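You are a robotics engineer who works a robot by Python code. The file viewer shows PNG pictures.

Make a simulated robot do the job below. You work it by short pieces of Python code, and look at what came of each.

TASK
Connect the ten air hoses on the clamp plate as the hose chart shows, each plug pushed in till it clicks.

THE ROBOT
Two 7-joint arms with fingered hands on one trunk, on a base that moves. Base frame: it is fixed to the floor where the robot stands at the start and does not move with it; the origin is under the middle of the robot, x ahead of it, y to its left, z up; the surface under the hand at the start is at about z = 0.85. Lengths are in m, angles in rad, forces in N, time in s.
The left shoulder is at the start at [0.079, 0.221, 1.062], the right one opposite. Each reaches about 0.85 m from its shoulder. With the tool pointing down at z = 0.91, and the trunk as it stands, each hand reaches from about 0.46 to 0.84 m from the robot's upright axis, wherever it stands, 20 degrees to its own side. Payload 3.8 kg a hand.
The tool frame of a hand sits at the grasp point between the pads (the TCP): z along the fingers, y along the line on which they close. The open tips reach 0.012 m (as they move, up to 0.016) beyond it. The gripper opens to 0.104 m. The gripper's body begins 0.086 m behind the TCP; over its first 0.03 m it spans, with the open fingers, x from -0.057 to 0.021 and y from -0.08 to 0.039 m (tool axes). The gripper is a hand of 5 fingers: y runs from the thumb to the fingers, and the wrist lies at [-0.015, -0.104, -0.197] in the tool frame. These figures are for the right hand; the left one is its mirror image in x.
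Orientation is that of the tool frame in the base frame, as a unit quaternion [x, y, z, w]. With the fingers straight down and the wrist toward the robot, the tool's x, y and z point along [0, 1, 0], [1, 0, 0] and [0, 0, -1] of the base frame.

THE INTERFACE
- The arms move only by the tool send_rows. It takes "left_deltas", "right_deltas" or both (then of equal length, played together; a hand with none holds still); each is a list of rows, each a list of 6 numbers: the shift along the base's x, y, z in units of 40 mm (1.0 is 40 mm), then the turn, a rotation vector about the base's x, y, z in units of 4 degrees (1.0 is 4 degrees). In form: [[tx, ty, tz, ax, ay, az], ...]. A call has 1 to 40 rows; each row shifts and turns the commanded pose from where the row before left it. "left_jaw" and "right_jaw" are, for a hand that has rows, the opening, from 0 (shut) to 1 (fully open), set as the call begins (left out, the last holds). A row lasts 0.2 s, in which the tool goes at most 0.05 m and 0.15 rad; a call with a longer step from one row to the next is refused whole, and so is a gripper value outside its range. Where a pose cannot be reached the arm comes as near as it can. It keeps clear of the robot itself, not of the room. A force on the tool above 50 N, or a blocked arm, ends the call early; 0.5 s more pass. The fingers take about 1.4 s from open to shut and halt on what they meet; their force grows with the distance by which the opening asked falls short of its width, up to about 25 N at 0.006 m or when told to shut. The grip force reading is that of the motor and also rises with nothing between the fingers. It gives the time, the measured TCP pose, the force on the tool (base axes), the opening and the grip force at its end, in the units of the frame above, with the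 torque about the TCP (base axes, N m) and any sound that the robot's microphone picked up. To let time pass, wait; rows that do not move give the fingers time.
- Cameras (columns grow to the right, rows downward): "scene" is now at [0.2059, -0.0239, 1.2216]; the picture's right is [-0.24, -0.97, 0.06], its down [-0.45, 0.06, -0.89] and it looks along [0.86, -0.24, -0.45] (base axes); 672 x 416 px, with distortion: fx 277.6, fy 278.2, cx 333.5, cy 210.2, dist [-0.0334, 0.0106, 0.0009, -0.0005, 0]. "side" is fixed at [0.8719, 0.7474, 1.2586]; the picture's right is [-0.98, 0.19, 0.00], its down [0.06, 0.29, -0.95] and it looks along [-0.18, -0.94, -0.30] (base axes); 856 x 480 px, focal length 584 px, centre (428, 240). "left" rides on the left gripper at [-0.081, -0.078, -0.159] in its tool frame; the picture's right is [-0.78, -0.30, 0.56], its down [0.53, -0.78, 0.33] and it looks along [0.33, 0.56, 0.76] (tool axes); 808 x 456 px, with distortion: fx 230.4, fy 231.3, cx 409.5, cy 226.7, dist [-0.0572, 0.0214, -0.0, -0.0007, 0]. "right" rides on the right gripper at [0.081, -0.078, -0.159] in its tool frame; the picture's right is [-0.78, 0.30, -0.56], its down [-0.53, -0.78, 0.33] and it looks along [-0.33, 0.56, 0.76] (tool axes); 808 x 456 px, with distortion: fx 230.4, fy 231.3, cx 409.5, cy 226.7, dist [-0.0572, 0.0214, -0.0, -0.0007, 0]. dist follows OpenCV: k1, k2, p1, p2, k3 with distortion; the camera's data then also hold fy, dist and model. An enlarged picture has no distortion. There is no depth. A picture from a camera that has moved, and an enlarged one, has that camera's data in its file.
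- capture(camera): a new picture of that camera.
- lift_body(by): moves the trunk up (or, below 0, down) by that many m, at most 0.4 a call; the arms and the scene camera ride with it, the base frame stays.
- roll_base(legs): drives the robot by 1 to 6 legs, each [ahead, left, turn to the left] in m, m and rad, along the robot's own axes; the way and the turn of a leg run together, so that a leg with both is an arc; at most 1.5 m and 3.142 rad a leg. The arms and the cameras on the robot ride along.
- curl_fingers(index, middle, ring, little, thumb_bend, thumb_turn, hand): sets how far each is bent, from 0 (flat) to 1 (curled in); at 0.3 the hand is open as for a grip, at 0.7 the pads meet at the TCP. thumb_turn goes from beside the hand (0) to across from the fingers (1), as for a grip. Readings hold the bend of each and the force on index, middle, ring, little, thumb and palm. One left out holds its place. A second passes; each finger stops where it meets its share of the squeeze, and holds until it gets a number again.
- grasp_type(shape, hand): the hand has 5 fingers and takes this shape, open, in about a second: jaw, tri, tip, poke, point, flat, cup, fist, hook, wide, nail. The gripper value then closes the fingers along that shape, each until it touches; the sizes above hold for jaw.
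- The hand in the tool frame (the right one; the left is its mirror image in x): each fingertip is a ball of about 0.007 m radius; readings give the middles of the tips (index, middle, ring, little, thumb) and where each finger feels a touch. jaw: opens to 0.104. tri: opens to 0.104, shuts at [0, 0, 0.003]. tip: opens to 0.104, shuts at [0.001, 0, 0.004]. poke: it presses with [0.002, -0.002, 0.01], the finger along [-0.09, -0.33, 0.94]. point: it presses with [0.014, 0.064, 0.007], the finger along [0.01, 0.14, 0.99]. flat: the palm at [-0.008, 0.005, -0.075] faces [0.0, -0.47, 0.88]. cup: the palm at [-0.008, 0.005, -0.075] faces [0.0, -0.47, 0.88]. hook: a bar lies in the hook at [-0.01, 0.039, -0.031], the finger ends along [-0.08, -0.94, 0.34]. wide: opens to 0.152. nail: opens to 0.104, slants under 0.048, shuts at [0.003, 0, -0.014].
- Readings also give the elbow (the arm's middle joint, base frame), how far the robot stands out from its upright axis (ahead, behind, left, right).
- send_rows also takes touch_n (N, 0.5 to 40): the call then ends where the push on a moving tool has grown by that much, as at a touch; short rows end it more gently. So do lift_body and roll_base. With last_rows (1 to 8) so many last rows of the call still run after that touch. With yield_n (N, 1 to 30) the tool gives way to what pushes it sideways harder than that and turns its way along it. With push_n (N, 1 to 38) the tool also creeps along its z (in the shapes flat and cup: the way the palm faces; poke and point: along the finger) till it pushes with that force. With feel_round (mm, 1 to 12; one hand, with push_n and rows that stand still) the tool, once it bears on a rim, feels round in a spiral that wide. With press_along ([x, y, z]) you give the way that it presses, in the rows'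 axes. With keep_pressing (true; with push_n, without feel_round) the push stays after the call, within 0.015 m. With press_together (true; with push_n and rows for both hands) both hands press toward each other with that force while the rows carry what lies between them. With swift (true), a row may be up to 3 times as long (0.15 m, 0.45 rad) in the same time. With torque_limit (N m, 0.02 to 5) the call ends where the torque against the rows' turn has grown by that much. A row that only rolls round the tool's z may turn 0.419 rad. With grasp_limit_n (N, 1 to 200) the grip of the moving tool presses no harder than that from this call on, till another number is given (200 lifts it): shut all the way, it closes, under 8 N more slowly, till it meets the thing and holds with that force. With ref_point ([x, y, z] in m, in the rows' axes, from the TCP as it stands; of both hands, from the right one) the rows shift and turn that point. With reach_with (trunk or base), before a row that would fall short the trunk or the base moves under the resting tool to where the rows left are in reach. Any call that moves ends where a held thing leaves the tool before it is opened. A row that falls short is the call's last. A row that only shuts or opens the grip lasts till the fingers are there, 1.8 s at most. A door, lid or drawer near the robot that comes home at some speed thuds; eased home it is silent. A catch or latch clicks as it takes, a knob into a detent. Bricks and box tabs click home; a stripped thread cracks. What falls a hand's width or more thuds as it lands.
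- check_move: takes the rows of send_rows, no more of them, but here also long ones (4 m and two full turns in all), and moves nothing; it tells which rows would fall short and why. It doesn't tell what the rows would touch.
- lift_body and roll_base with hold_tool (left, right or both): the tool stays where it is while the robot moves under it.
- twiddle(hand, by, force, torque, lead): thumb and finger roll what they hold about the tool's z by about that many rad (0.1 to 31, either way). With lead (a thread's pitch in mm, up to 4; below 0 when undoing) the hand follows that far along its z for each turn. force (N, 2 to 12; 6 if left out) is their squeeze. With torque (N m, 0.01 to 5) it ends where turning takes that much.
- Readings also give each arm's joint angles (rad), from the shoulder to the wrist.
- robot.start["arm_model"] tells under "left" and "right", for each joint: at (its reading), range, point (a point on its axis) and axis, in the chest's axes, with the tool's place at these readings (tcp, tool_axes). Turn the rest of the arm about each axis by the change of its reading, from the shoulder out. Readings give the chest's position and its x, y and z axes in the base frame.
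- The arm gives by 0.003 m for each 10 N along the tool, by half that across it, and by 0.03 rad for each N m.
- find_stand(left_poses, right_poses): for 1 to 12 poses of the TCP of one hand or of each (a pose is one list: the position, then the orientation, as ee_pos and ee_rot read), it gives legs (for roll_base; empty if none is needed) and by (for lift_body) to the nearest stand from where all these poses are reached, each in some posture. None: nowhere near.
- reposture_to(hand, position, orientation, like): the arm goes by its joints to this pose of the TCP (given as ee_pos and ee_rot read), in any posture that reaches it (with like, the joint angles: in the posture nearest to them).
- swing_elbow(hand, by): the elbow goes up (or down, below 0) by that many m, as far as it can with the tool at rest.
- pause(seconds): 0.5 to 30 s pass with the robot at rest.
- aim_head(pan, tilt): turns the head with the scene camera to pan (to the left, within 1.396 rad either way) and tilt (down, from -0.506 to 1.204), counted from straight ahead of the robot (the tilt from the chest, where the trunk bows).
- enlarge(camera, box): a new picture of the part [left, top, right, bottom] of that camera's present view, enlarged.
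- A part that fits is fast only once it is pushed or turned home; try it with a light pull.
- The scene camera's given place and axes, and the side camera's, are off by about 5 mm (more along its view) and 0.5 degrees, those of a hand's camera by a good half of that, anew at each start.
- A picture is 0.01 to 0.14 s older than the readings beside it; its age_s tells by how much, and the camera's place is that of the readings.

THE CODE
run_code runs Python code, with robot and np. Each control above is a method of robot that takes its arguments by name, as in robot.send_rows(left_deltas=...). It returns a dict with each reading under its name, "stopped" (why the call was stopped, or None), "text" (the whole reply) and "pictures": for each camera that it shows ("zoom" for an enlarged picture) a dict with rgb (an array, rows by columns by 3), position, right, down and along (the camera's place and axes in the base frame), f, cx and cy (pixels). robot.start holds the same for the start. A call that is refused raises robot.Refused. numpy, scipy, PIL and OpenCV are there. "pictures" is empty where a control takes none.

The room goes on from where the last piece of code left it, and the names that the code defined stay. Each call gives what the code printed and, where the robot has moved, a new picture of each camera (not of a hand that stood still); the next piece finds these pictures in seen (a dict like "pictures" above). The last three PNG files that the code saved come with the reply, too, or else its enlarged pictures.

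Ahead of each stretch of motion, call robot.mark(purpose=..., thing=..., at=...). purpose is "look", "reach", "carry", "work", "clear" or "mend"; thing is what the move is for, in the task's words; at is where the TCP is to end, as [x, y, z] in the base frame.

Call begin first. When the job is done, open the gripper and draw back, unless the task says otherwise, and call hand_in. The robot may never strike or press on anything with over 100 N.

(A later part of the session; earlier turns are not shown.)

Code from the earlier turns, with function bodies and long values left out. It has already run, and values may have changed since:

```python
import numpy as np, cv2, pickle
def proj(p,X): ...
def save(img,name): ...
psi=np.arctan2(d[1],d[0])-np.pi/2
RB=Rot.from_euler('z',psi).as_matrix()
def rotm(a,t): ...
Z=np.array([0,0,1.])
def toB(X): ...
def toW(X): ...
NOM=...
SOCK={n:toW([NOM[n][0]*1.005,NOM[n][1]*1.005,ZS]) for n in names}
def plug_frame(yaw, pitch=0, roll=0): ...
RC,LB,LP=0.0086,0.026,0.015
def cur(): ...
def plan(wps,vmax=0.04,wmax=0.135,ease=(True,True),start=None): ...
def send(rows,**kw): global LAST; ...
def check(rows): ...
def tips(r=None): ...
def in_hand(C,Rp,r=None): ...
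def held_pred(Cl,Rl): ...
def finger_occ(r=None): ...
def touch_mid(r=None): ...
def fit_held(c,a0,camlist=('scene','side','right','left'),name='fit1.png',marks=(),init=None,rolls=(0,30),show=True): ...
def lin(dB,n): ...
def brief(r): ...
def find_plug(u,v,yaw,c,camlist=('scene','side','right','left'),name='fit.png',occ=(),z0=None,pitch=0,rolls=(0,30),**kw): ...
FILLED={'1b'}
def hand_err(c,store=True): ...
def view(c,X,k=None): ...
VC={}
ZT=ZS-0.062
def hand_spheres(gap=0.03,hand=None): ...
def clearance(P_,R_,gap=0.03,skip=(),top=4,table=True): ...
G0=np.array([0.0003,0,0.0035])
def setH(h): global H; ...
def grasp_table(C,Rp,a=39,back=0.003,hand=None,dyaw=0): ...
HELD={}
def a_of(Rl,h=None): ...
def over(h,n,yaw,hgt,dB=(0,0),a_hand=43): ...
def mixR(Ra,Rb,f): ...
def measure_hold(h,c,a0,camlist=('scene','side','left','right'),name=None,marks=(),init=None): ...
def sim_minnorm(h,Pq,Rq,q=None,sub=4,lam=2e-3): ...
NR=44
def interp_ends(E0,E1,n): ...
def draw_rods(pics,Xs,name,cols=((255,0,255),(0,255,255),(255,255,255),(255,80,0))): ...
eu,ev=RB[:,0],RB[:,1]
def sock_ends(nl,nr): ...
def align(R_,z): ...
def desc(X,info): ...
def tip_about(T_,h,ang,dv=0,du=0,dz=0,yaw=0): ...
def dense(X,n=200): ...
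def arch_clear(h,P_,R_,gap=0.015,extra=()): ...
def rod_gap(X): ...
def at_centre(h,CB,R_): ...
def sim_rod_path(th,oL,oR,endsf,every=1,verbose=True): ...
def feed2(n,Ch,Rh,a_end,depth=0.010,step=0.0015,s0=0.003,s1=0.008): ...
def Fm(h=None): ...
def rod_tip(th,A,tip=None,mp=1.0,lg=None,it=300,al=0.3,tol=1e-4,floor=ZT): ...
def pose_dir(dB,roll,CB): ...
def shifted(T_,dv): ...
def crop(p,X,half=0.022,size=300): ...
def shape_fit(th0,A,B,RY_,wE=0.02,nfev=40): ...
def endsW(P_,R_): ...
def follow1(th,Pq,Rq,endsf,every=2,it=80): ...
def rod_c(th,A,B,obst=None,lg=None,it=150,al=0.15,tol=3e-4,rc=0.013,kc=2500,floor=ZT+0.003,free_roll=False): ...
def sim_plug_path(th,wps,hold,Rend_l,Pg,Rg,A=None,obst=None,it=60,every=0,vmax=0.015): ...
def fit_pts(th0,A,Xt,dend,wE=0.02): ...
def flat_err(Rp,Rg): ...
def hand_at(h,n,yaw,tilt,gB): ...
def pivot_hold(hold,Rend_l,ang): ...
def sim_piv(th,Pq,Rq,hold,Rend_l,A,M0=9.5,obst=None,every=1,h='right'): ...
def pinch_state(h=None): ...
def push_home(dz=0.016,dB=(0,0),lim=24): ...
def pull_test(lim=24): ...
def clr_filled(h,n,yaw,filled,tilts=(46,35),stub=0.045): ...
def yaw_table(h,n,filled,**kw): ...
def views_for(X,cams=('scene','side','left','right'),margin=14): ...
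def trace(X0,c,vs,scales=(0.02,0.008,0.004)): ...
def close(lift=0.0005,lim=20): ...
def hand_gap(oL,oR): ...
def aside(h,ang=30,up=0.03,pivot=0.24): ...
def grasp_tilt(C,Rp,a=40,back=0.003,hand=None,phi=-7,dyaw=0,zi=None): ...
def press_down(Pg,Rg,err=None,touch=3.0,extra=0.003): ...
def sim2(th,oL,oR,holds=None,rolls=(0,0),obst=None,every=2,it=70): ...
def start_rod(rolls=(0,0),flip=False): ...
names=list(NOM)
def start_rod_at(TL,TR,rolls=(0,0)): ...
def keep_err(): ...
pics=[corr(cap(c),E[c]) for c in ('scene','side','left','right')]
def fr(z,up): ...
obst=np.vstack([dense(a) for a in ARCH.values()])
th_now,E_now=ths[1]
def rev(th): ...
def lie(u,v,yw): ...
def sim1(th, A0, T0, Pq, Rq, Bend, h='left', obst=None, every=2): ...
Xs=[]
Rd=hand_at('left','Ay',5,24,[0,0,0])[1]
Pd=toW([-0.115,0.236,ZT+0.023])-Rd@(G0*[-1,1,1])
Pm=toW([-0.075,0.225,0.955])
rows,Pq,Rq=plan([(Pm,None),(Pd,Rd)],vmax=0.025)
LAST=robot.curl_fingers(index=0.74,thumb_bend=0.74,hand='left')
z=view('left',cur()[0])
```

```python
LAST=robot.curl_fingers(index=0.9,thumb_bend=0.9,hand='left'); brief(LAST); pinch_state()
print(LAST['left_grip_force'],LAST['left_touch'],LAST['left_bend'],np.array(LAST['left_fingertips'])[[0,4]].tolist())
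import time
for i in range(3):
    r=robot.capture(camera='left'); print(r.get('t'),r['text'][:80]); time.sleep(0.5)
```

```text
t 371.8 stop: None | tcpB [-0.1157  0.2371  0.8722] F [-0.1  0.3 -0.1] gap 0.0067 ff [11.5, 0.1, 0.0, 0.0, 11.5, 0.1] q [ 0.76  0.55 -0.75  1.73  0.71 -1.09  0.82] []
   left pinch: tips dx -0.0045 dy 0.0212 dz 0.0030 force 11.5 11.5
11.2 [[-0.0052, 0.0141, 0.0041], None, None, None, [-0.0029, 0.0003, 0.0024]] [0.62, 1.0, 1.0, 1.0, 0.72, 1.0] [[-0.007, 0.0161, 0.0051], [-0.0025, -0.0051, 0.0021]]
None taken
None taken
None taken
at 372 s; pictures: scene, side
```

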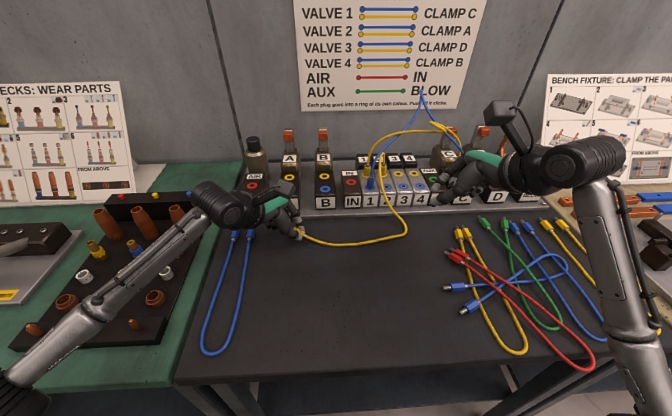

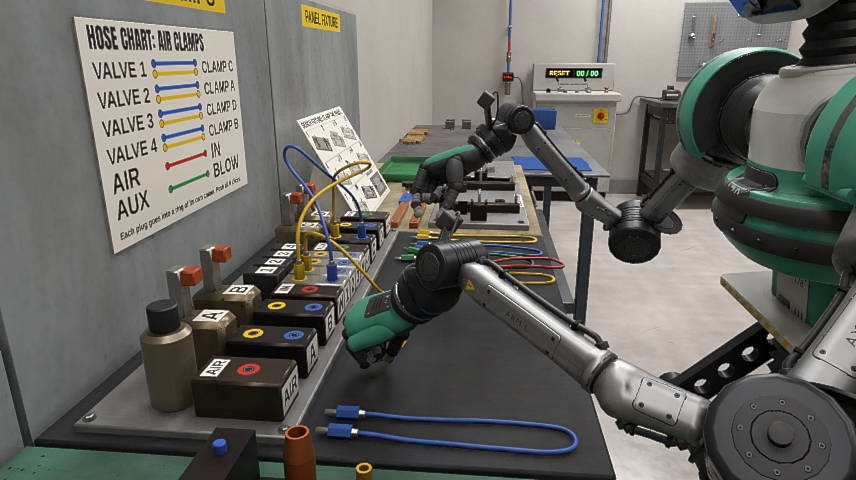

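```python
setH('left'); P_,R_=cur(); Rd=hand_at('left','Ay',7,10,[0,0,0])[1]; g=P_+R_@[-0.004,0.005,0.0035]; g[2]=ZT+0.0135
rows,Pq,Rq=plan([(g-Rd@[-0.004,0.005,0.0035],Rd)],vmax=0.006,wmax=0.1)
send(rows); send([[0]*6]*2,jaw=0.27); print(LAST['left_shape'],LAST['left_bend'],toB(tips()))
C,Rp=find_plug(-0.115,0.245,85,'y',camlist=('scene','side','right','left'),occ=finger_occ())
```

```text
t 373.4 stop: None | tcpB [-0.1168  0.2376  0.8682] F [ 0.3 -0.6 -0.8] gap 0.0035 ff [10.0, 0.1, 0.1, 0.0, 10.1, 0.0] q [ 0.86  0.49 -0.87  1.71  0.55 -1.26  0.81] []
t 375.2 stop: None | tcpB [-0.1167  0.2378  0.8682] F [ 0.  0. -0.] gap 0.0268 ff [0.1, 0.0, 0.0, 0.1, 0.0, 0.1] q [ 0.86  0.49 -0.87  1.71  0.55 -1.26  0.8 ] []
tip [0.58, 0.93, 0.95, 0.97, 0.6, 1.0] [[-0.0962  0.235   0.864 ]
 [-0.1384  0.2394  0.8656]]
plug [-0.1089  0.2418  0.856 ] yaw 94.8 pitch -1.5 roll 1.6 [32, 54, 112, 51] [-0.  -0.1  0.1 -0.1  0.   0.  -0.1  0.2] 0.43
at 375 s; pictures: scene, left, side, fit.png
```

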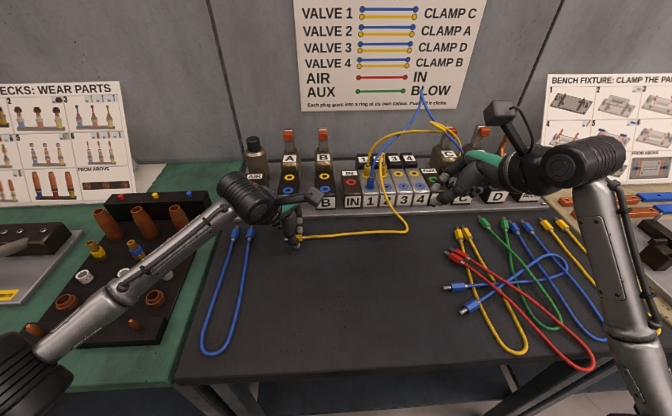

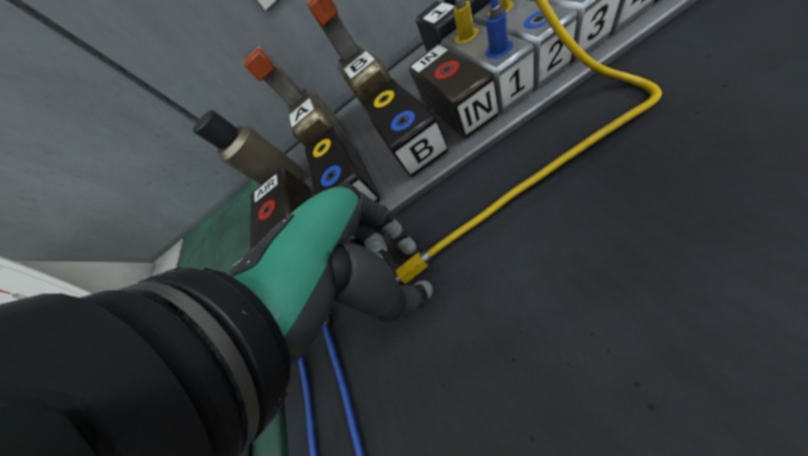

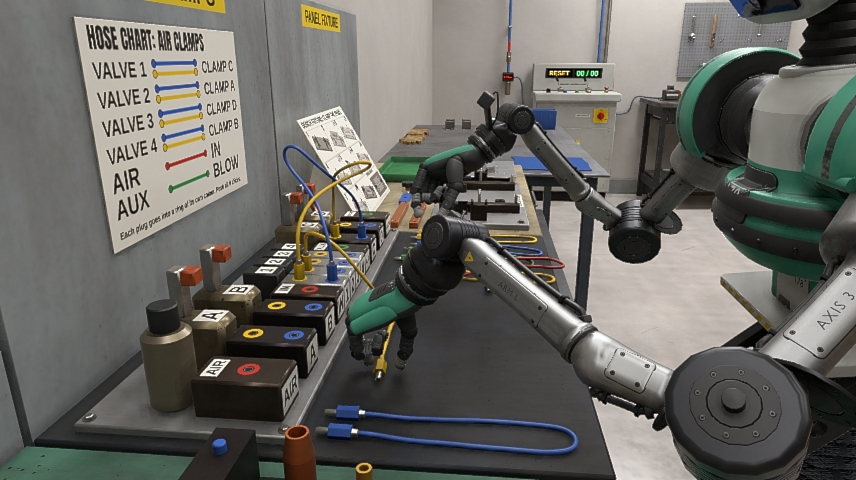

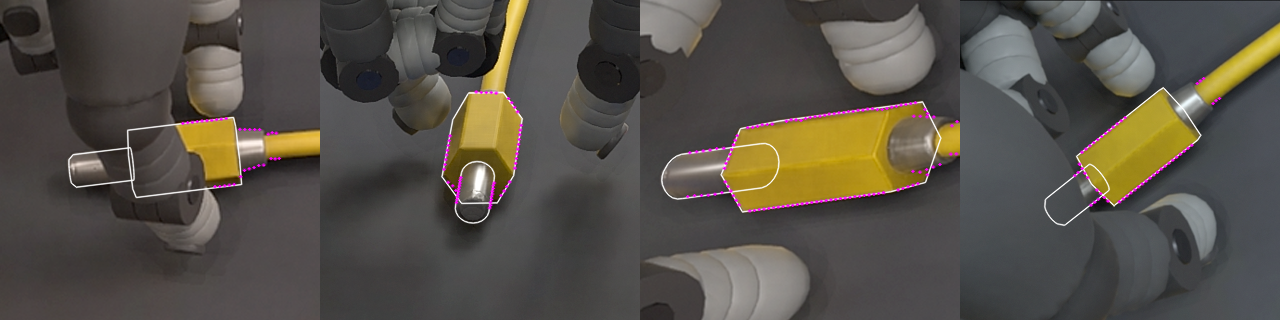

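```python
setH('left'); Pg,Rg=grasp_table(C,Rp,a=40,back=0.003)
rows,Pq,Rq=plan([(cur()[0]*0.5+Pg*0.5+Z*0.012,None),(Pg+Z*0.012,Rg)],vmax=0.02)
print([clearance(a,b,0.025,top=1)[0] for a,b in zip(Pq,Rq)][::2],clearance(Pg,Rg,0.025)); c=check(rows)
print(sim_minnorm('left',Pq,Rq)[-1].round(2))
S_,N_=hand_spheres(0.025); print('cam',toB(Pg+Rg@S_[-1,:3]).round(3))
if 'every row' in c['text']:
    robot.mark(purpose='mend',thing='left plug of the yellow hose for clamp A',at=[float(x) for x in Pg])
    send(rows,jaw=0.23); err=cur()[0]-(Pg+Z*0.012); print('err',err@RB,toB(tips()))
    C,Rp=find_plug(*toB(C)[:2],94,'y',occ=finger_occ(),rolls=(0,))
```

```text
[(0.0093, 'table', 'idxT'), (0.0133, 'table', 'idxT'), (0.0154, 'table', 'idxT'), (0.0152, 'table', 'idxT'), (0.0135, 'table', 'idxT')] [(0.0009, 'table', 'idxT'), (0.0103, 'table', 'th1'), (0.0294, 'plate', 'idx2'), (0.0296, 'B', 'idxE')]
10 rows: every row is in reach
left fingertips at the last pose, as now bent (base frame): [[0.826, 0.037, 0.869], [0.795, 0.01, 0.908], [0.792, 0.014, 0.926], [0.792, 0.017, 0.939], [0.784, 0.045, 0.869]]
[ 1.21 -0.05 -1.39  1.06  0.09 -1.87  0.74]
cam [-0.177  0.047  0.903]
t 377.7 stop: None | tcpB [-0.1076  0.2355  0.8716] F [-0.9 -0.7  0.8] gap 0.0255 ff [0.0, 0.1, 0.0, 0.1, 0.0, 0.0] q [ 1.23 -0.05 -1.43  1.05  0.12 -1.86  0.76] []
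err [ 0.0008 -0.0008 -0.0004] [[-0.089   0.2407  0.869 ]
 [-0.1279  0.236   0.8697]]
plug [-0.1088  0.2459  0.8566] yaw 96.2 pitch -0.2 roll 2.7 [1, 58, 8, 45] [ 0.   0.1  0.3 -0.2 -0.  -0.3  0.3 -0. ] 0.56
at 379 s; pictures: scene, left, side, fit.png
```

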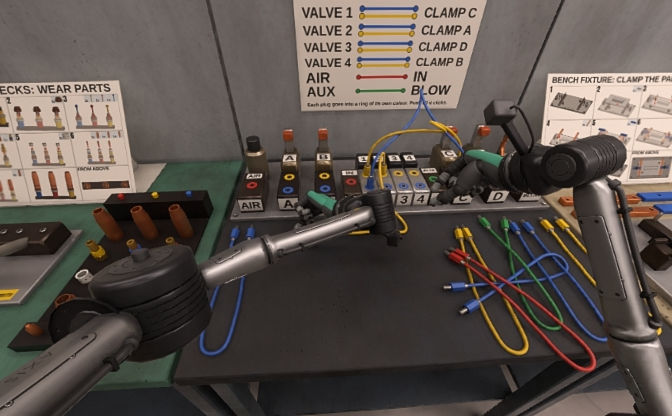

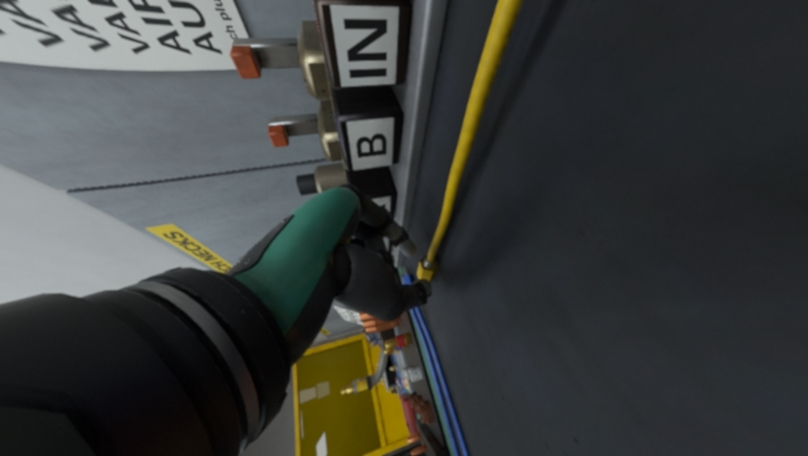

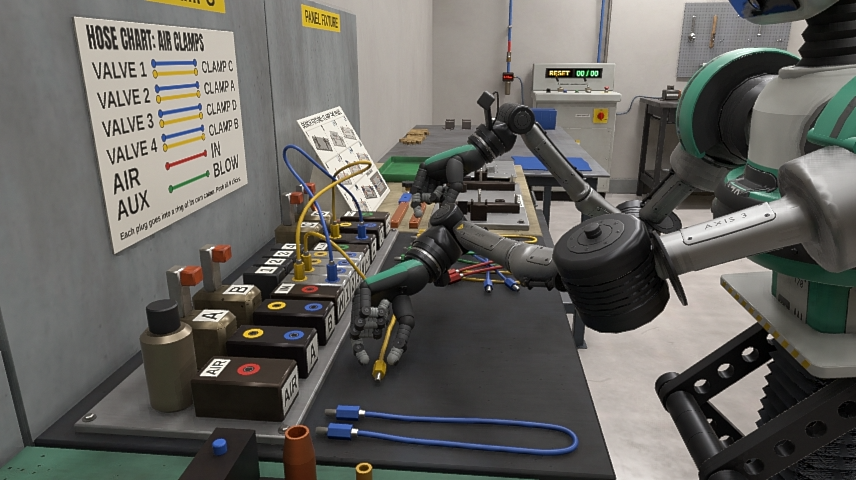

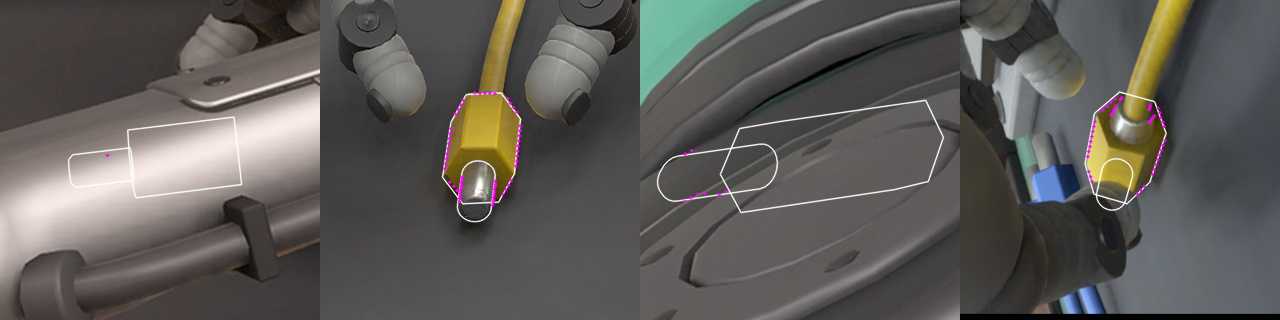

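```python
setH('left'); e,T=press_down(Pg,Rg,err)
r=close(lift=-0.0008,lim=22); print(LAST['left_grip_force'])
keep_err()
ChL,RhL=measure_hold('left','y',40,camlist=('side','left'),init=(toW([-0.1089,0.2418,0.857]),Rp))
```

```text
t 380.1 stop: stopped in row 5 (left hand): the force on the tool changed by as much as was asked; the commanded pose now lies on the row's line, as far along as the tool got | tcpB [-0.1068  0.2349  0.8597] F [ 0.4 -0.2  0.7] gap 0.0251 ff [0.0, 0.0, 0.0, 0.0, 0.2, 0.0] q [ 1.25 -0.07 -1.48  1.01  0.18 -1.84  0.79] []
  off [ 0.0016 -0.0014 -0.0003] tips [[-0.0882, 0.2401, 0.857], [-0.1271, 0.2354, 0.858]]
t 382.8 stop: None | tcpB [-0.1075  0.2358  0.8607] F [0.  0.1 1.9] gap 0.012 ff [9.8, 0.1, 0.0, 0.0, 8.7, 0.0] q [ 1.25 -0.06 -1.48  1.02  0.18 -1.84  0.79] []
  touch [[0.0, 0.0081, 0.0041], None, None, None, [-0.0014, -0.009, 0.0044]]
   left pinch: tips dx -0.0013 dy 0.0251 dz 0.0012 force 9.8 8.7
10.1
held: Cl [0.0051 0.0004 0.0099] a -39.1 side -0.4 axisB [-0.0899  0.9959 -0.0128] tipB [-0.1106  0.2745  0.858 ] grip at -0.0080 [50, 30] [ 0.3  0.2 -0.3 -0.2] 0.62
at 383 s; pictures: scene, left, side, left.png
```

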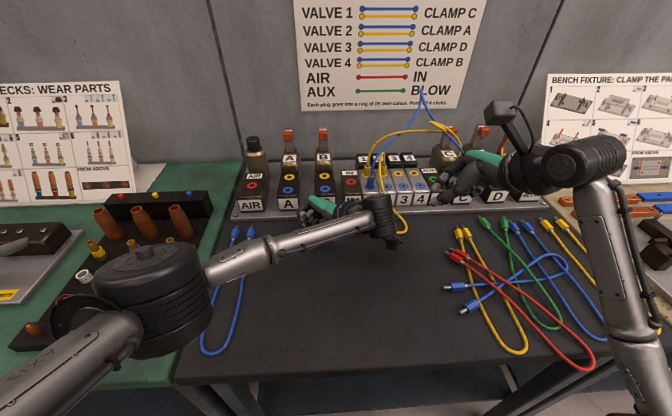

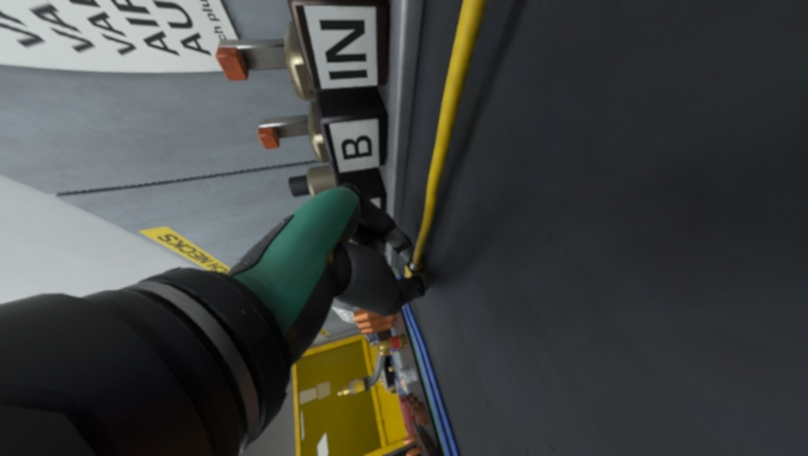

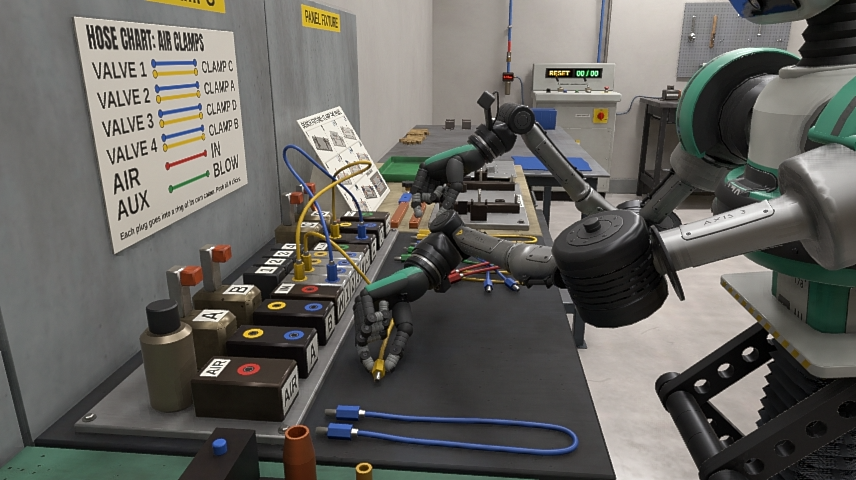

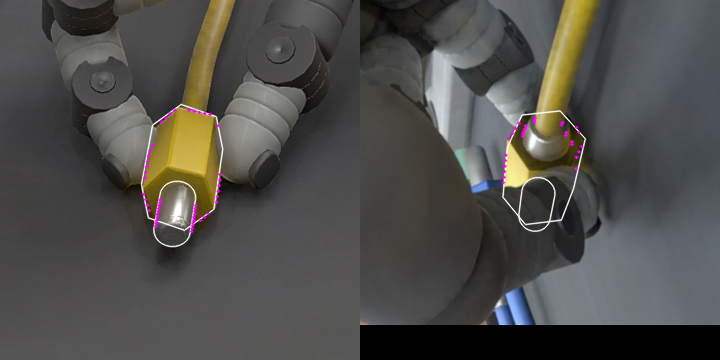

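```python
setH('left')
for k in range(2):
    send([[0]*6]*6,jaw=0.0,grasp_limit_n=48); pinch_state(); print(LAST['left_grip_force'],LAST['left_touch'])
```

```text
t 384.1 stop: None | tcpB [-0.1075  0.2358  0.8606] F [-0.2 -0.   1.9] gap 0.0121 ff [10.4, 0.0, 0.0, 0.0, 9.5, 0.0] q [ 1.25 -0.06 -1.48  1.02  0.18 -1.84  0.79] []
   left pinch: tips dx -0.0013 dy 0.0251 dz 0.0012 force 10.4 9.5
10.9 [[0.0001, 0.0083, 0.0035], None, None, None, [-0.0019, -0.009, 0.0041]]
t 385.4 stop: None | tcpB [-0.1075  0.2358  0.8606] F [0.1 0.1 1.7] gap 0.0121 ff [10.4, 0.0, 0.0, 0.1, 9.6, 0.0] q [ 1.25 -0.06 -1.48  1.02  0.18 -1.84  0.79] []
   left pinch: tips dx -0.0013 dy 0.0251 dz 0.0012 force 10.4 9.6
10.8 [[0.0007, 0.008, 0.0037], None, None, None, [-0.0014, -0.0091, 0.0029]]
at 385 s; pictures: scene, side
```

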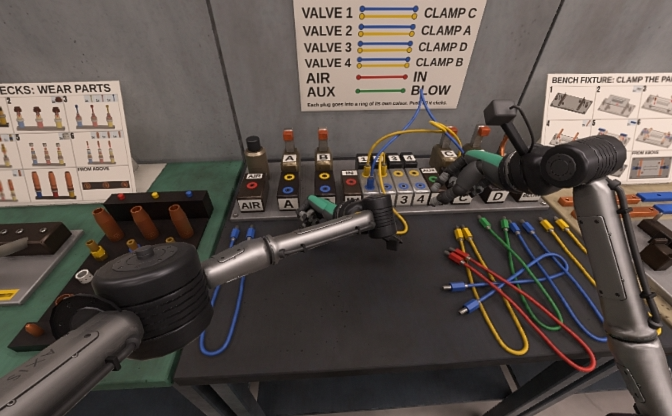

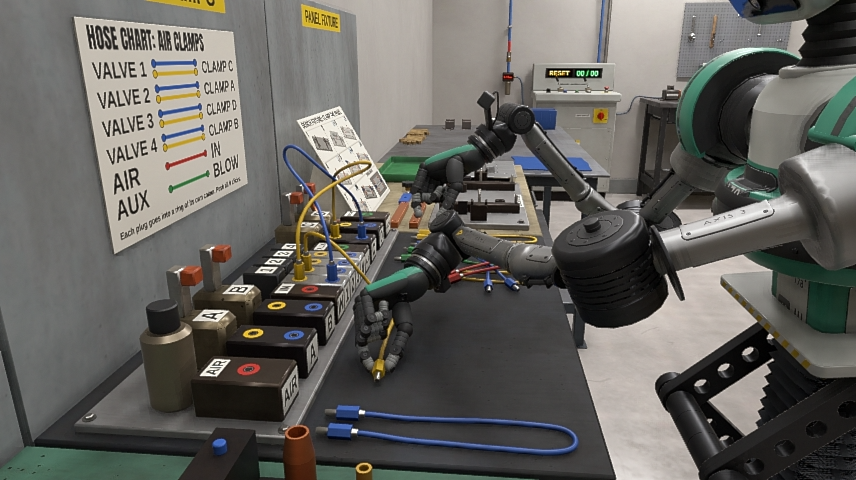

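```python
setH('left')
send(lin([0,0,-0.003],2)+[[0]*6]*4,jaw=0.0,grasp_limit_n=22); pinch_state(); print(LAST['left_grip_force'],LAST['left_touch'],LAST['left_ft_torque'])
```

```text
t 386.7 stop: None | tcpB [-0.1071  0.236   0.8603] F [-0.3  0.1  8. ] gap 0.0107 ff [27.0, 0.0, 0.0, 0.0, 20.6, 0.0] q [ 1.25 -0.07 -1.49  1.01  0.18 -1.84  0.79] []
   left pinch: tips dx -0.0004 dy 0.0234 dz 0.0025 force 27.0 20.6
22.3 [[-0.0013, 0.0079, 0.0049], None, None, None, [-0.001, -0.0094, 0.0033]] [0.03, -0.07, -0.03]
at 387 s; pictures: scene, side
```

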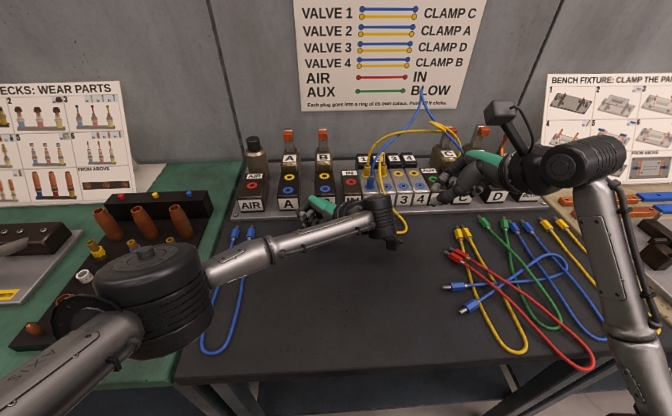

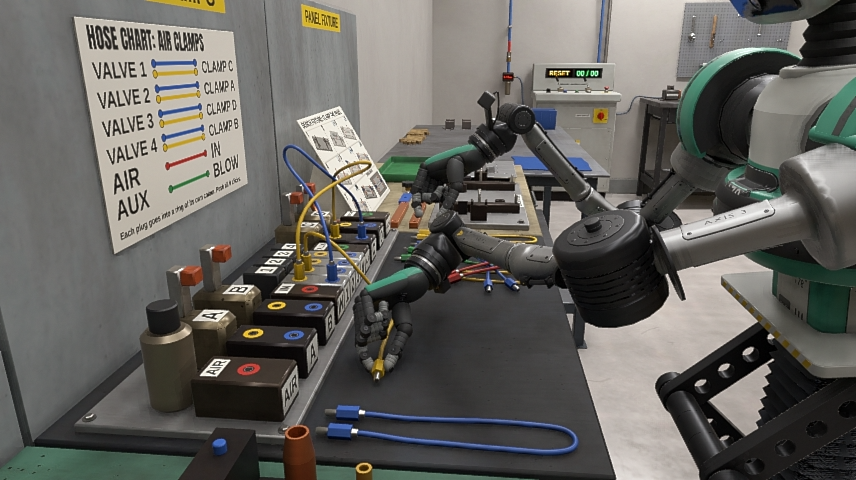

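```python
setH('left'); P_,R_=cur()
Cg=toW([-0.1085,0.2425,ZT+0.0075]); HELD['left']=in_hand(Cg,plug_frame(psi+np.radians(95),0,0)); print(HELD['left'][0],a_of(HELD['left'][1],'left'))
for y in (-25,-35,-45,-55):
    a,b=over('left','Ay',y,-0.015,a_hand=44); print(y,clearance(a,b,0.015,top=3,table=False))
Hh=over('left','Ay',-40,0.009,a_hand=43); Hm=over('left','Ay',-30,0.04,dB=(-0.085,-0.015),a_hand=25)
rows,Pq,Rq=plan([(P_+Z*0.035,None),(Hm[0],None),Hh],vmax=0.04,wmax=0.145,ease=(True,True))
check(rows); print([clearance(a,b,0.015,top=1)[0] for a,b in zip(Pq,Rq)]); print(sim_minnorm('left',Pq,Rq)[[4,9,-1]].round(2))
print('tip',[toB(a+b@(HELD['left'][0]+HELD['left'][1][:,2]*0.028)).round(3).tolist() for a,b in zip(Pq,Rq)][::2])
th0,A0,X,info,_c,_d=lie(-0.1085,0.2425,95); th,X=sim1(th0,A0,(P_,R_),Pq,Rq,E_now[1],obst=obst,every=2)
```

```text
[ 0.0011 -0.0009  0.0076] 39.66597068934237
-25 [(0.0091, 'A', 'idxT'), (0.0094, 'bodyA', 'idx1'), (0.0103, 'AIR', 'lit2')]
-35 [(0.0091, 'A', 'idxT'), (0.0103, 'AIR', 'lit2'), (0.0134, 'bodyA', 'idx1')]
-45 [(0.0091, 'A', 'idxT'), (0.0104, 'AIR', 'lit2'), (0.0172, 'bodyA', 'idx0')]
-55 [(0.0091, 'A', 'idxT'), (0.0123, 'AIR', 'lit2'), (0.0196, 'bodyA', 'idxT')]
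14 rows: every row is in reach
left fingertips at the last pose, as now bent (base frame): [[0.977, 0.025, 0.949], [0.945, 0.066, 0.988], [0.937, 0.081, 0.98], [0.931, 0.091, 0.976], [0.954, 0.018, 0.949]]
[(0.0065, 'table', 'thT'), (0.0157, 'table', 'thT'), (0.0284, 'table', 'thT'), (0.0437, 'table', 'thT'), (0.0473, 'A', 'idx1'), (0.0459, 'A', 'idxT'), (0.0516, 'A', 'idxT'), (0.0617, 'A', 'idxT'), (0.0625, 'A', 'thT'), (0.0606, 'A', 'thT'), (0.0564, 'A', 'thT'), (0.0458, 'bodyA', 'idxT'), (0.0296, 'bodyA', 'idxT'), (0.0209, 'bodyA', 'idxT')]
[[ 1.22  0.19 -1.19  1.44  0.23 -1.83  1.11]
 [ 1.16  0.28 -0.88  1.42  0.28 -1.46  1.4 ]
 [ 1.02  0.3  -0.74  1.3   0.24 -1.06  1.63]]
tip [[-0.111, 0.27, 0.859], [-0.113, 0.267, 0.875], [-0.101, 0.263, 0.904], [-0.065, 0.26, 0.94], [-0.025, 0.256, 0.953], [0.014, 0.257, 0.944], [0.048, 0.261, 0.925]]
   0 [-0.11  0.24  0.87] U [-0.12 -0.02  0.87] m [-2. -1.  2.]
   2 [-0.11  0.24  0.89] U [-0.13 -0.02  0.89] m [-2.  2.  4.]
   4 [-0.1   0.24  0.93] U [-0.15 -0.01  0.93] m [-3.  5.  6.]
   6 [-0.06  0.24  0.97] U [-0.16  0.02  0.99] m [-5.  7.  9.]
   8 [-0.02  0.24  0.99] U [-0.13  0.05  1.07] m [-4.  6.  9.]
   10 [0.01 0.25 0.98] U [-0.12  0.09  1.07] m [-5.  6. 11.]
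   12 [0.05 0.26 0.96] U [-0.11  0.12  1.06] m [-6.  6. 12.]
   13 [0.05 0.27 0.95] U [-0.11  0.13  1.05] m [-6.  6. 12.]
at 387 s; pictures: scene, side
```

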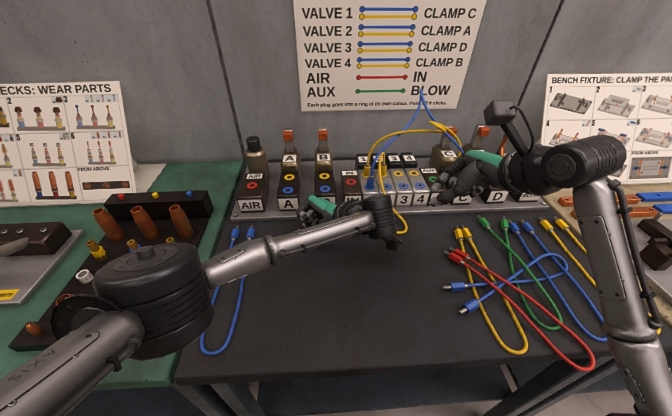

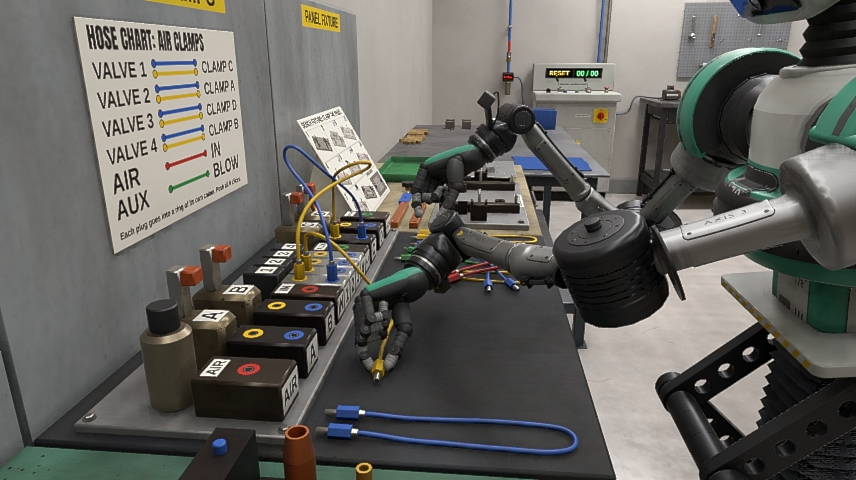

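```python
def quick_err(c,n,k=5):
    global names
    near=sorted([m for m in NOM if m not in FILLED and m!=n],key=lambda m:np.linalg.norm(SOCK[m]-SOCK[n]))[:k]
    old=names; names=near
    try: VC.pop((c,LAST['t']),None); r=hand_err(c,store=False)
    finally: names=old
    return r
def keep1(c):
    ks=[k for k in VC if k[0]==c]
    if ks: VC[(c,LAST['t'])]=VC[max(ks,key=lambda k:k[1])]
def meas(h,n,c,cams=('scene','side','left','right'),fresh=(),init=None):
    setH(h)
    for k in ('left','right'):
        if k in cams: (quick_err(k,n) if k in fresh else keep1(k))
    Ch,Rh=measure_hold(h,c,44,camlist=cams,init=init or held_pred(*HELD[h]),marks=[(SOCK[n],0.004)])
    off=(Ch+Rh[:,2]*0.028-SOCK[n])@RB; print('  off',off.round(4),'tilt %.1f'%np.degrees(np.arccos(-Rh[2,2]))); return Ch,Rh,off
robot.mark(purpose='carry',thing='yellow plug to clamp A',at=[float(x) for x in Hh[0]])
setH('left'); send(rows,jaw=0.0,grasp_limit_n=22); pinch_state(); print(LAST['left_grip_force'],LAST['left_touch'])
Ch,Rh,off=meas('left','Ay','y',fresh=('left','right'))
```

```text
t 389.9 stop: None | tcpB [0.0507 0.2691 0.9502] F [-0.5  0.4 -0.2] gap 0.0108 ff [10.1, 0.0, 0.0, 0.0, 10.0, 0.0] q [ 1.    0.31 -0.74  1.31  0.24 -1.04  1.62] []
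   left pinch: tips dx -0.0014 dy 0.0251 dz 0.0013 force 10.1 10.0
9.8 [[0.0001, 0.0073, 0.0023], None, None, None, [-0.0014, -0.0078, 0.0034]]
held: Cl [0.0062 0.0043 0.0131] a -40.8 side 11.6 axisB [ 0.1841  0.1031 -0.9775] tipB [0.062  0.2714 0.9091] grip at -0.0129 [22, 8, 27, 31] [ 0.1  0.3 -0.1 -0.   0.1 -0.1 -0.1 -0.1] 1.0
  off [ 0.007   0.0094 -0.0017] tilt 12.2
at 390 s; pictures: scene, left, side, left.png
```

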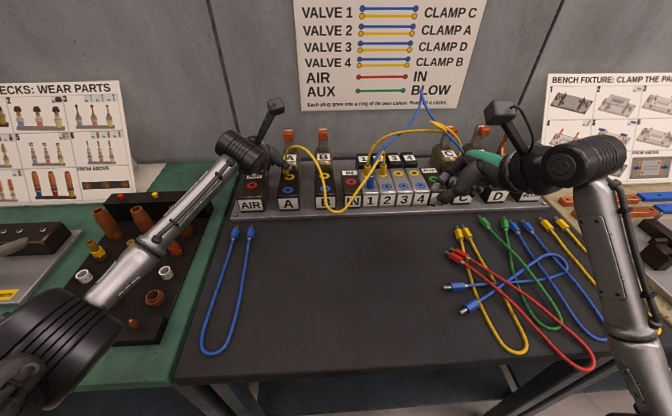

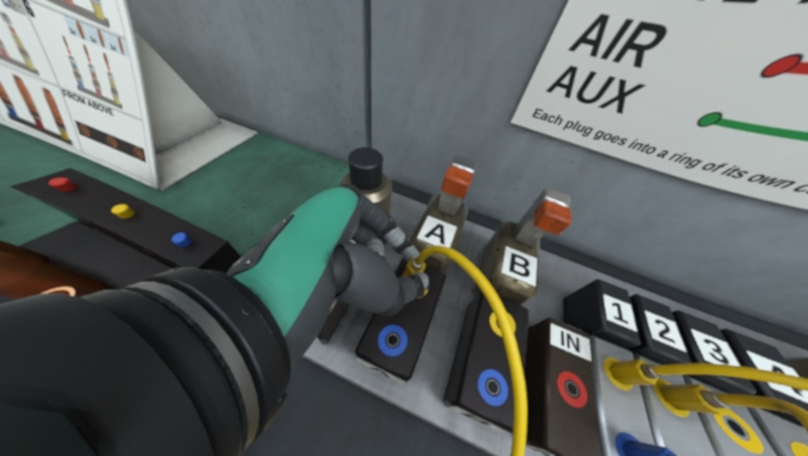

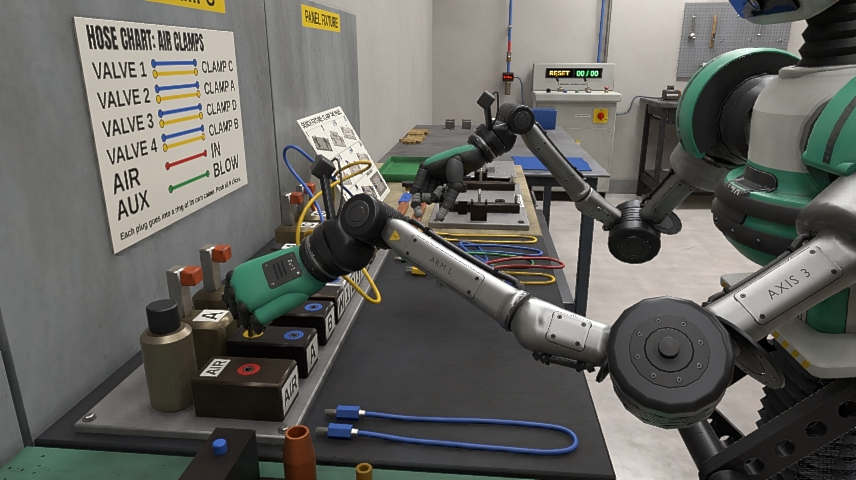

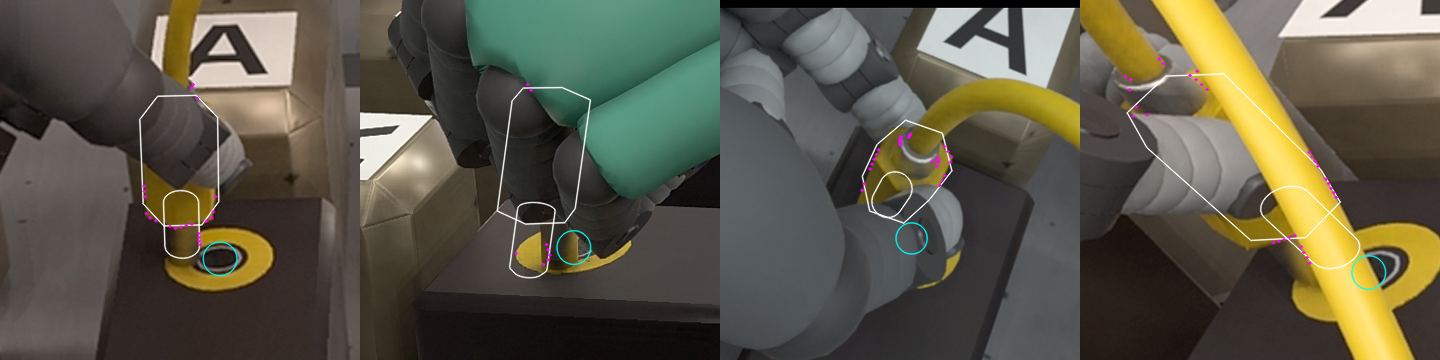

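```python
setH('left')
def plug_at(n,dB,axB=(0,0,-1),roll=0):
    d=RB@np.array(axB,float); d/=np.linalg.norm(d); x=eu-d*(eu@d); x/=np.linalg.norm(x); R0=np.c_[x,np.cross(d,x),d]@rotm(Z,np.radians(roll))
    return SOCK[n]+RB@np.array(dB,float)-d*0.028,R0
def raw_view(X,cams=('scene','side','left','right'),half=0.03,size=380,name='z1.png',marks=()):
    tiles=[]
    for k in cams:
        z=view(k,X)
        if z is None: continue
        im=np.ascontiguousarray(crop(z,X,half,size)); c0=proj(z,X)[0]; kk=size/(2*half*z['f']/((X-z['position'])@z['along']))
        for m in marks:
            q=(proj(z,m)[0]-c0)*kk+size/2; cv2.drawMarker(im,(int(q[0]),int(q[1])),(0,255,255),cv2.MARKER_CROSS,8,1)
        tiles.append(im)
    save(np.hstack(tiles),name)
for ro,nm in ((0,'a.png'),(30,'b.png')):
    Ch,Rh=fit_held('y',0,camlist=('scene','side','left','right'),name=nm,init=plug_at('Ay',(0.002,0.009,0.004),(0.05,0.03,-1),ro),marks=[(SOCK['Ay'],0.004)])
raw_view(SOCK['Ay']+RB@[0,0.005,0.015],marks=[SOCK['Ay']])
```

```text
held: Cl [ 0.0038 -0.0011  0.0053] a -52.0 side -5.9 axisB [-0.1735  0.0578 -0.9831] tipB [0.0456 0.2694 0.9162] grip at -0.0051 [25, 9, 25, 44] [ 0.2  0.1 -0.1  0.   0.2  0.1 -0.2  0. ] 0.72
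held: Cl [ 0.0053 -0.0024  0.0058] a -53.5 side -7.5 axisB [-0.2101  0.0598 -0.9759] tipB [0.043  0.2692 0.9151] grip at -0.0067 [39, 7, 31, 36] [ 0.   0.   0.1 -0.  -0.1  0.  -0.  -0.1] 0.62
at 390 s; pictures: a.png, b.png, z1.png
```

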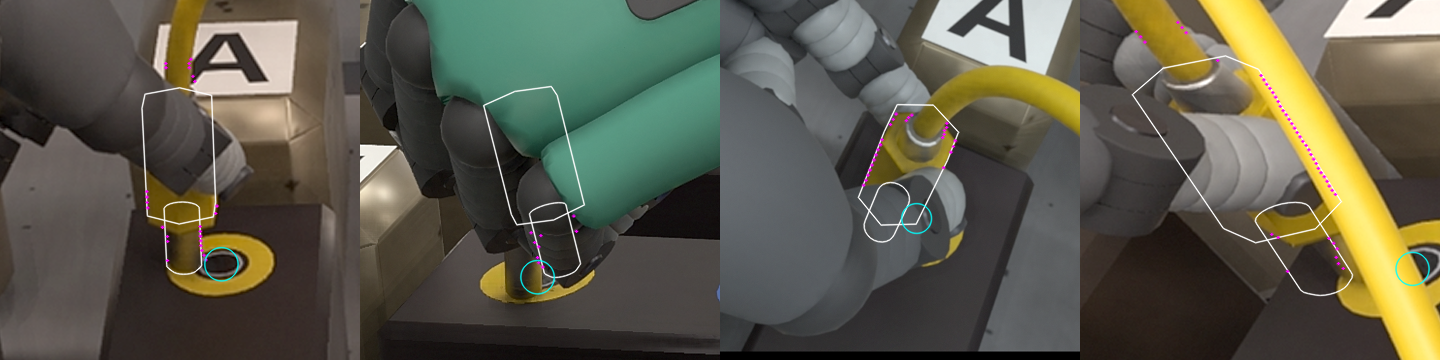

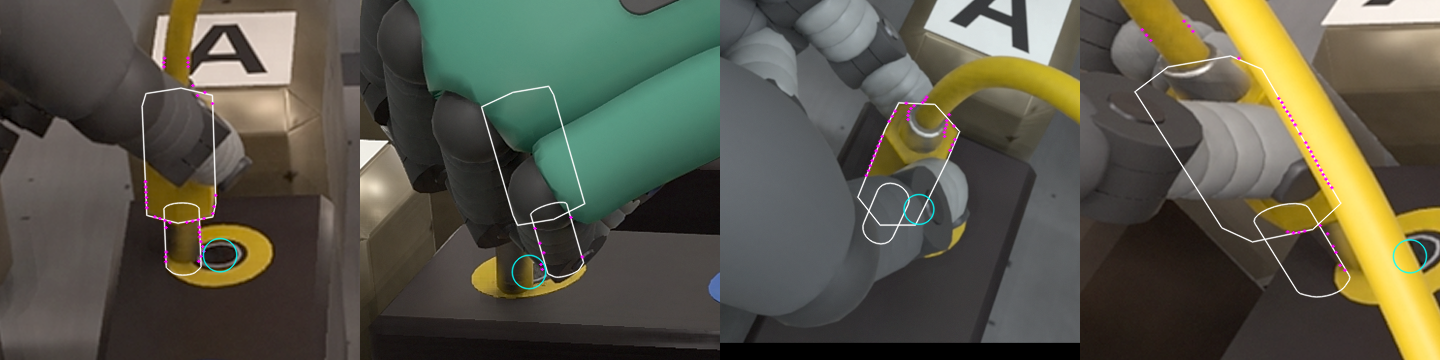

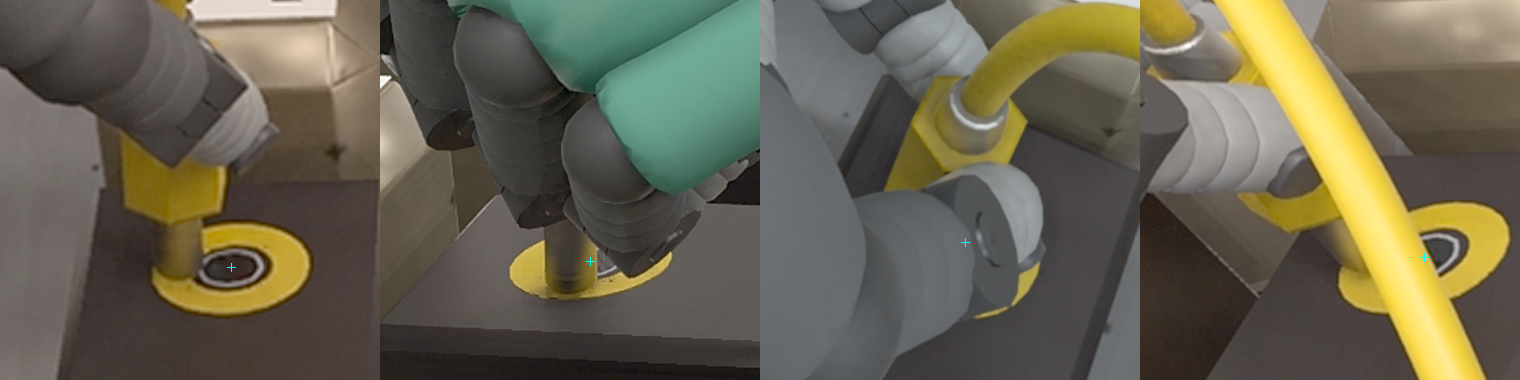

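```python
def click(X,pts,half=0.03,size=380):
    A=np.zeros((3,3)); b=np.zeros(3); rays=[]
    for k,(x,y) in pts.items():
        z=view(k,X); c0=proj(z,X)[0]; kk=size/(2*half*z['f']/((X-z['position'])@z['along'])); q=(np.array([x%size,y])-size/2)/kk+c0
        d=z['along']+z['right']*(q[0]-z['cx'])/z['f']+z['down']*(q[1]-z['cy'])/z['f']; d/=np.linalg.norm(d); M=np.eye(3)-np.outer(d,d); A+=M; b+=M@z['position']; rays.append((z['position'],M))
    P=np.linalg.solve(A,b); return P,[round(float(np.linalg.norm(M@(P-o)))*1000,1) for o,M in rays]
X0=SOCK['Ay']+RB@[0,0.005,0.015]
Pt,r_=click(X0,{'scene':(180,268),'side':(570,281)}); print('tip',(Pt-SOCK['Ay'])@RB,r_)
Pc,r_=click(X0,{'left':(975,122),'right':(1172,32)}); print('collar top',(Pc-SOCK['Ay'])@RB,r_)
print('tcp',(cur()[0]-SOCK['Ay'])@RB,'grip',(cur()[0]+cur()[1]@touch_mid()-SOCK['Ay'])@RB)
```

```text
tip [-0.      0.0082  0.0005] [0.2, 0.2]
collar top [-0.0049  0.0033  0.0487] [1.3, 1.3]
tcp [-0.0043  0.0071  0.0394] grip [-0.003   0.0051  0.0378]
at 390 s; pictures: 2783_zoom.png, 2785_zoom.png, 2787_zoom.png
```

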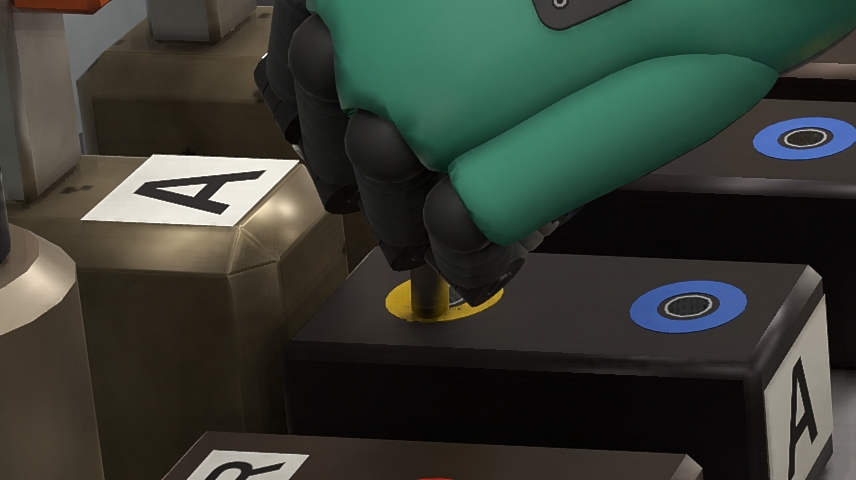

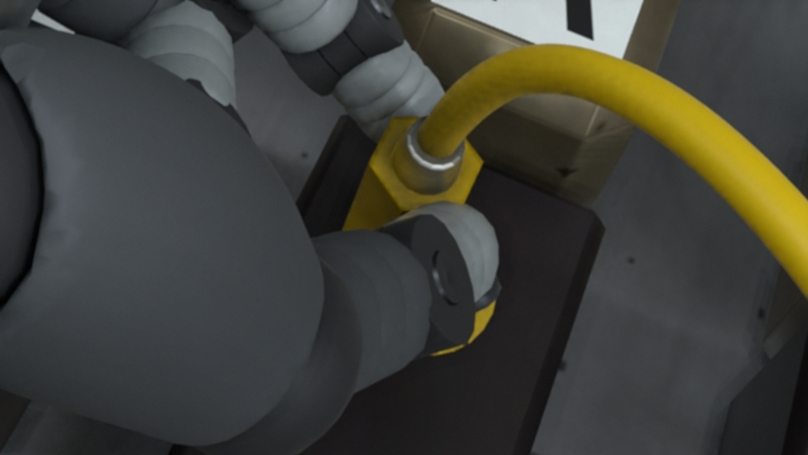

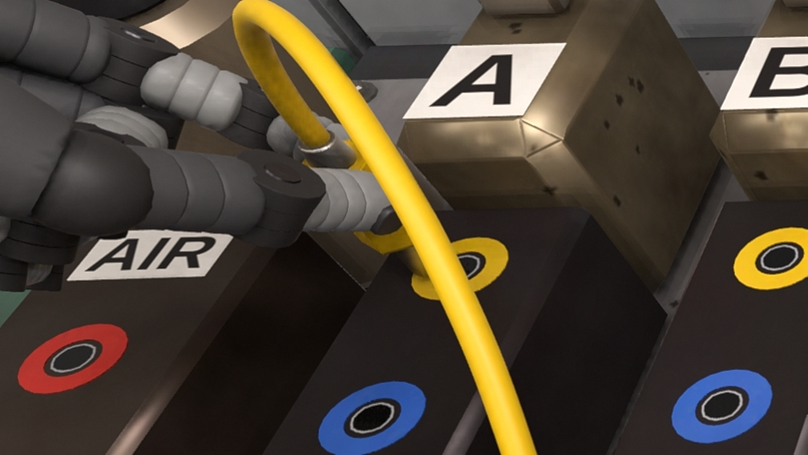

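```python
setH('left'); d=(Pt-Pc); d/=np.linalg.norm(d); Ch,Rh=plug_at('Ay',(Pt-SOCK['Ay'])@RB,d@RB); HELD['left']=in_hand(Ch,Rh); print(HELD['left'][0],a_of(HELD['left'][1]))
robot.mark(purpose='work',thing='yellow plug into clamp A',at=[float(x) for x in over('left','Ay',-40,-0.015,a_hand=44)[0]])
send(lin([0,-0.002,0.002],1)+lin([0,-0.0062,0],2)+[[0]*6]); pinch_state()
keep1('left'); keep1('right'); raw_view(X0,marks=[SOCK['Ay']])
```

```text
[ 0.0059 -0.      0.0097] 43.82619546930906
t 391.0 stop: None | tcpB [0.0512 0.2607 0.9529] F [-0.5  1.5 -0.2] gap 0.0116 ff [8.5, 0.0, 0.0, 0.0, 8.7, 0.1] q [ 1.01  0.29 -0.74  1.3   0.23 -1.05  1.63] []
   left pinch: tips dx -0.0014 dy 0.0251 dz 0.0013 force 8.5 8.7
at 391 s; pictures: scene, left, side, z1.png
```

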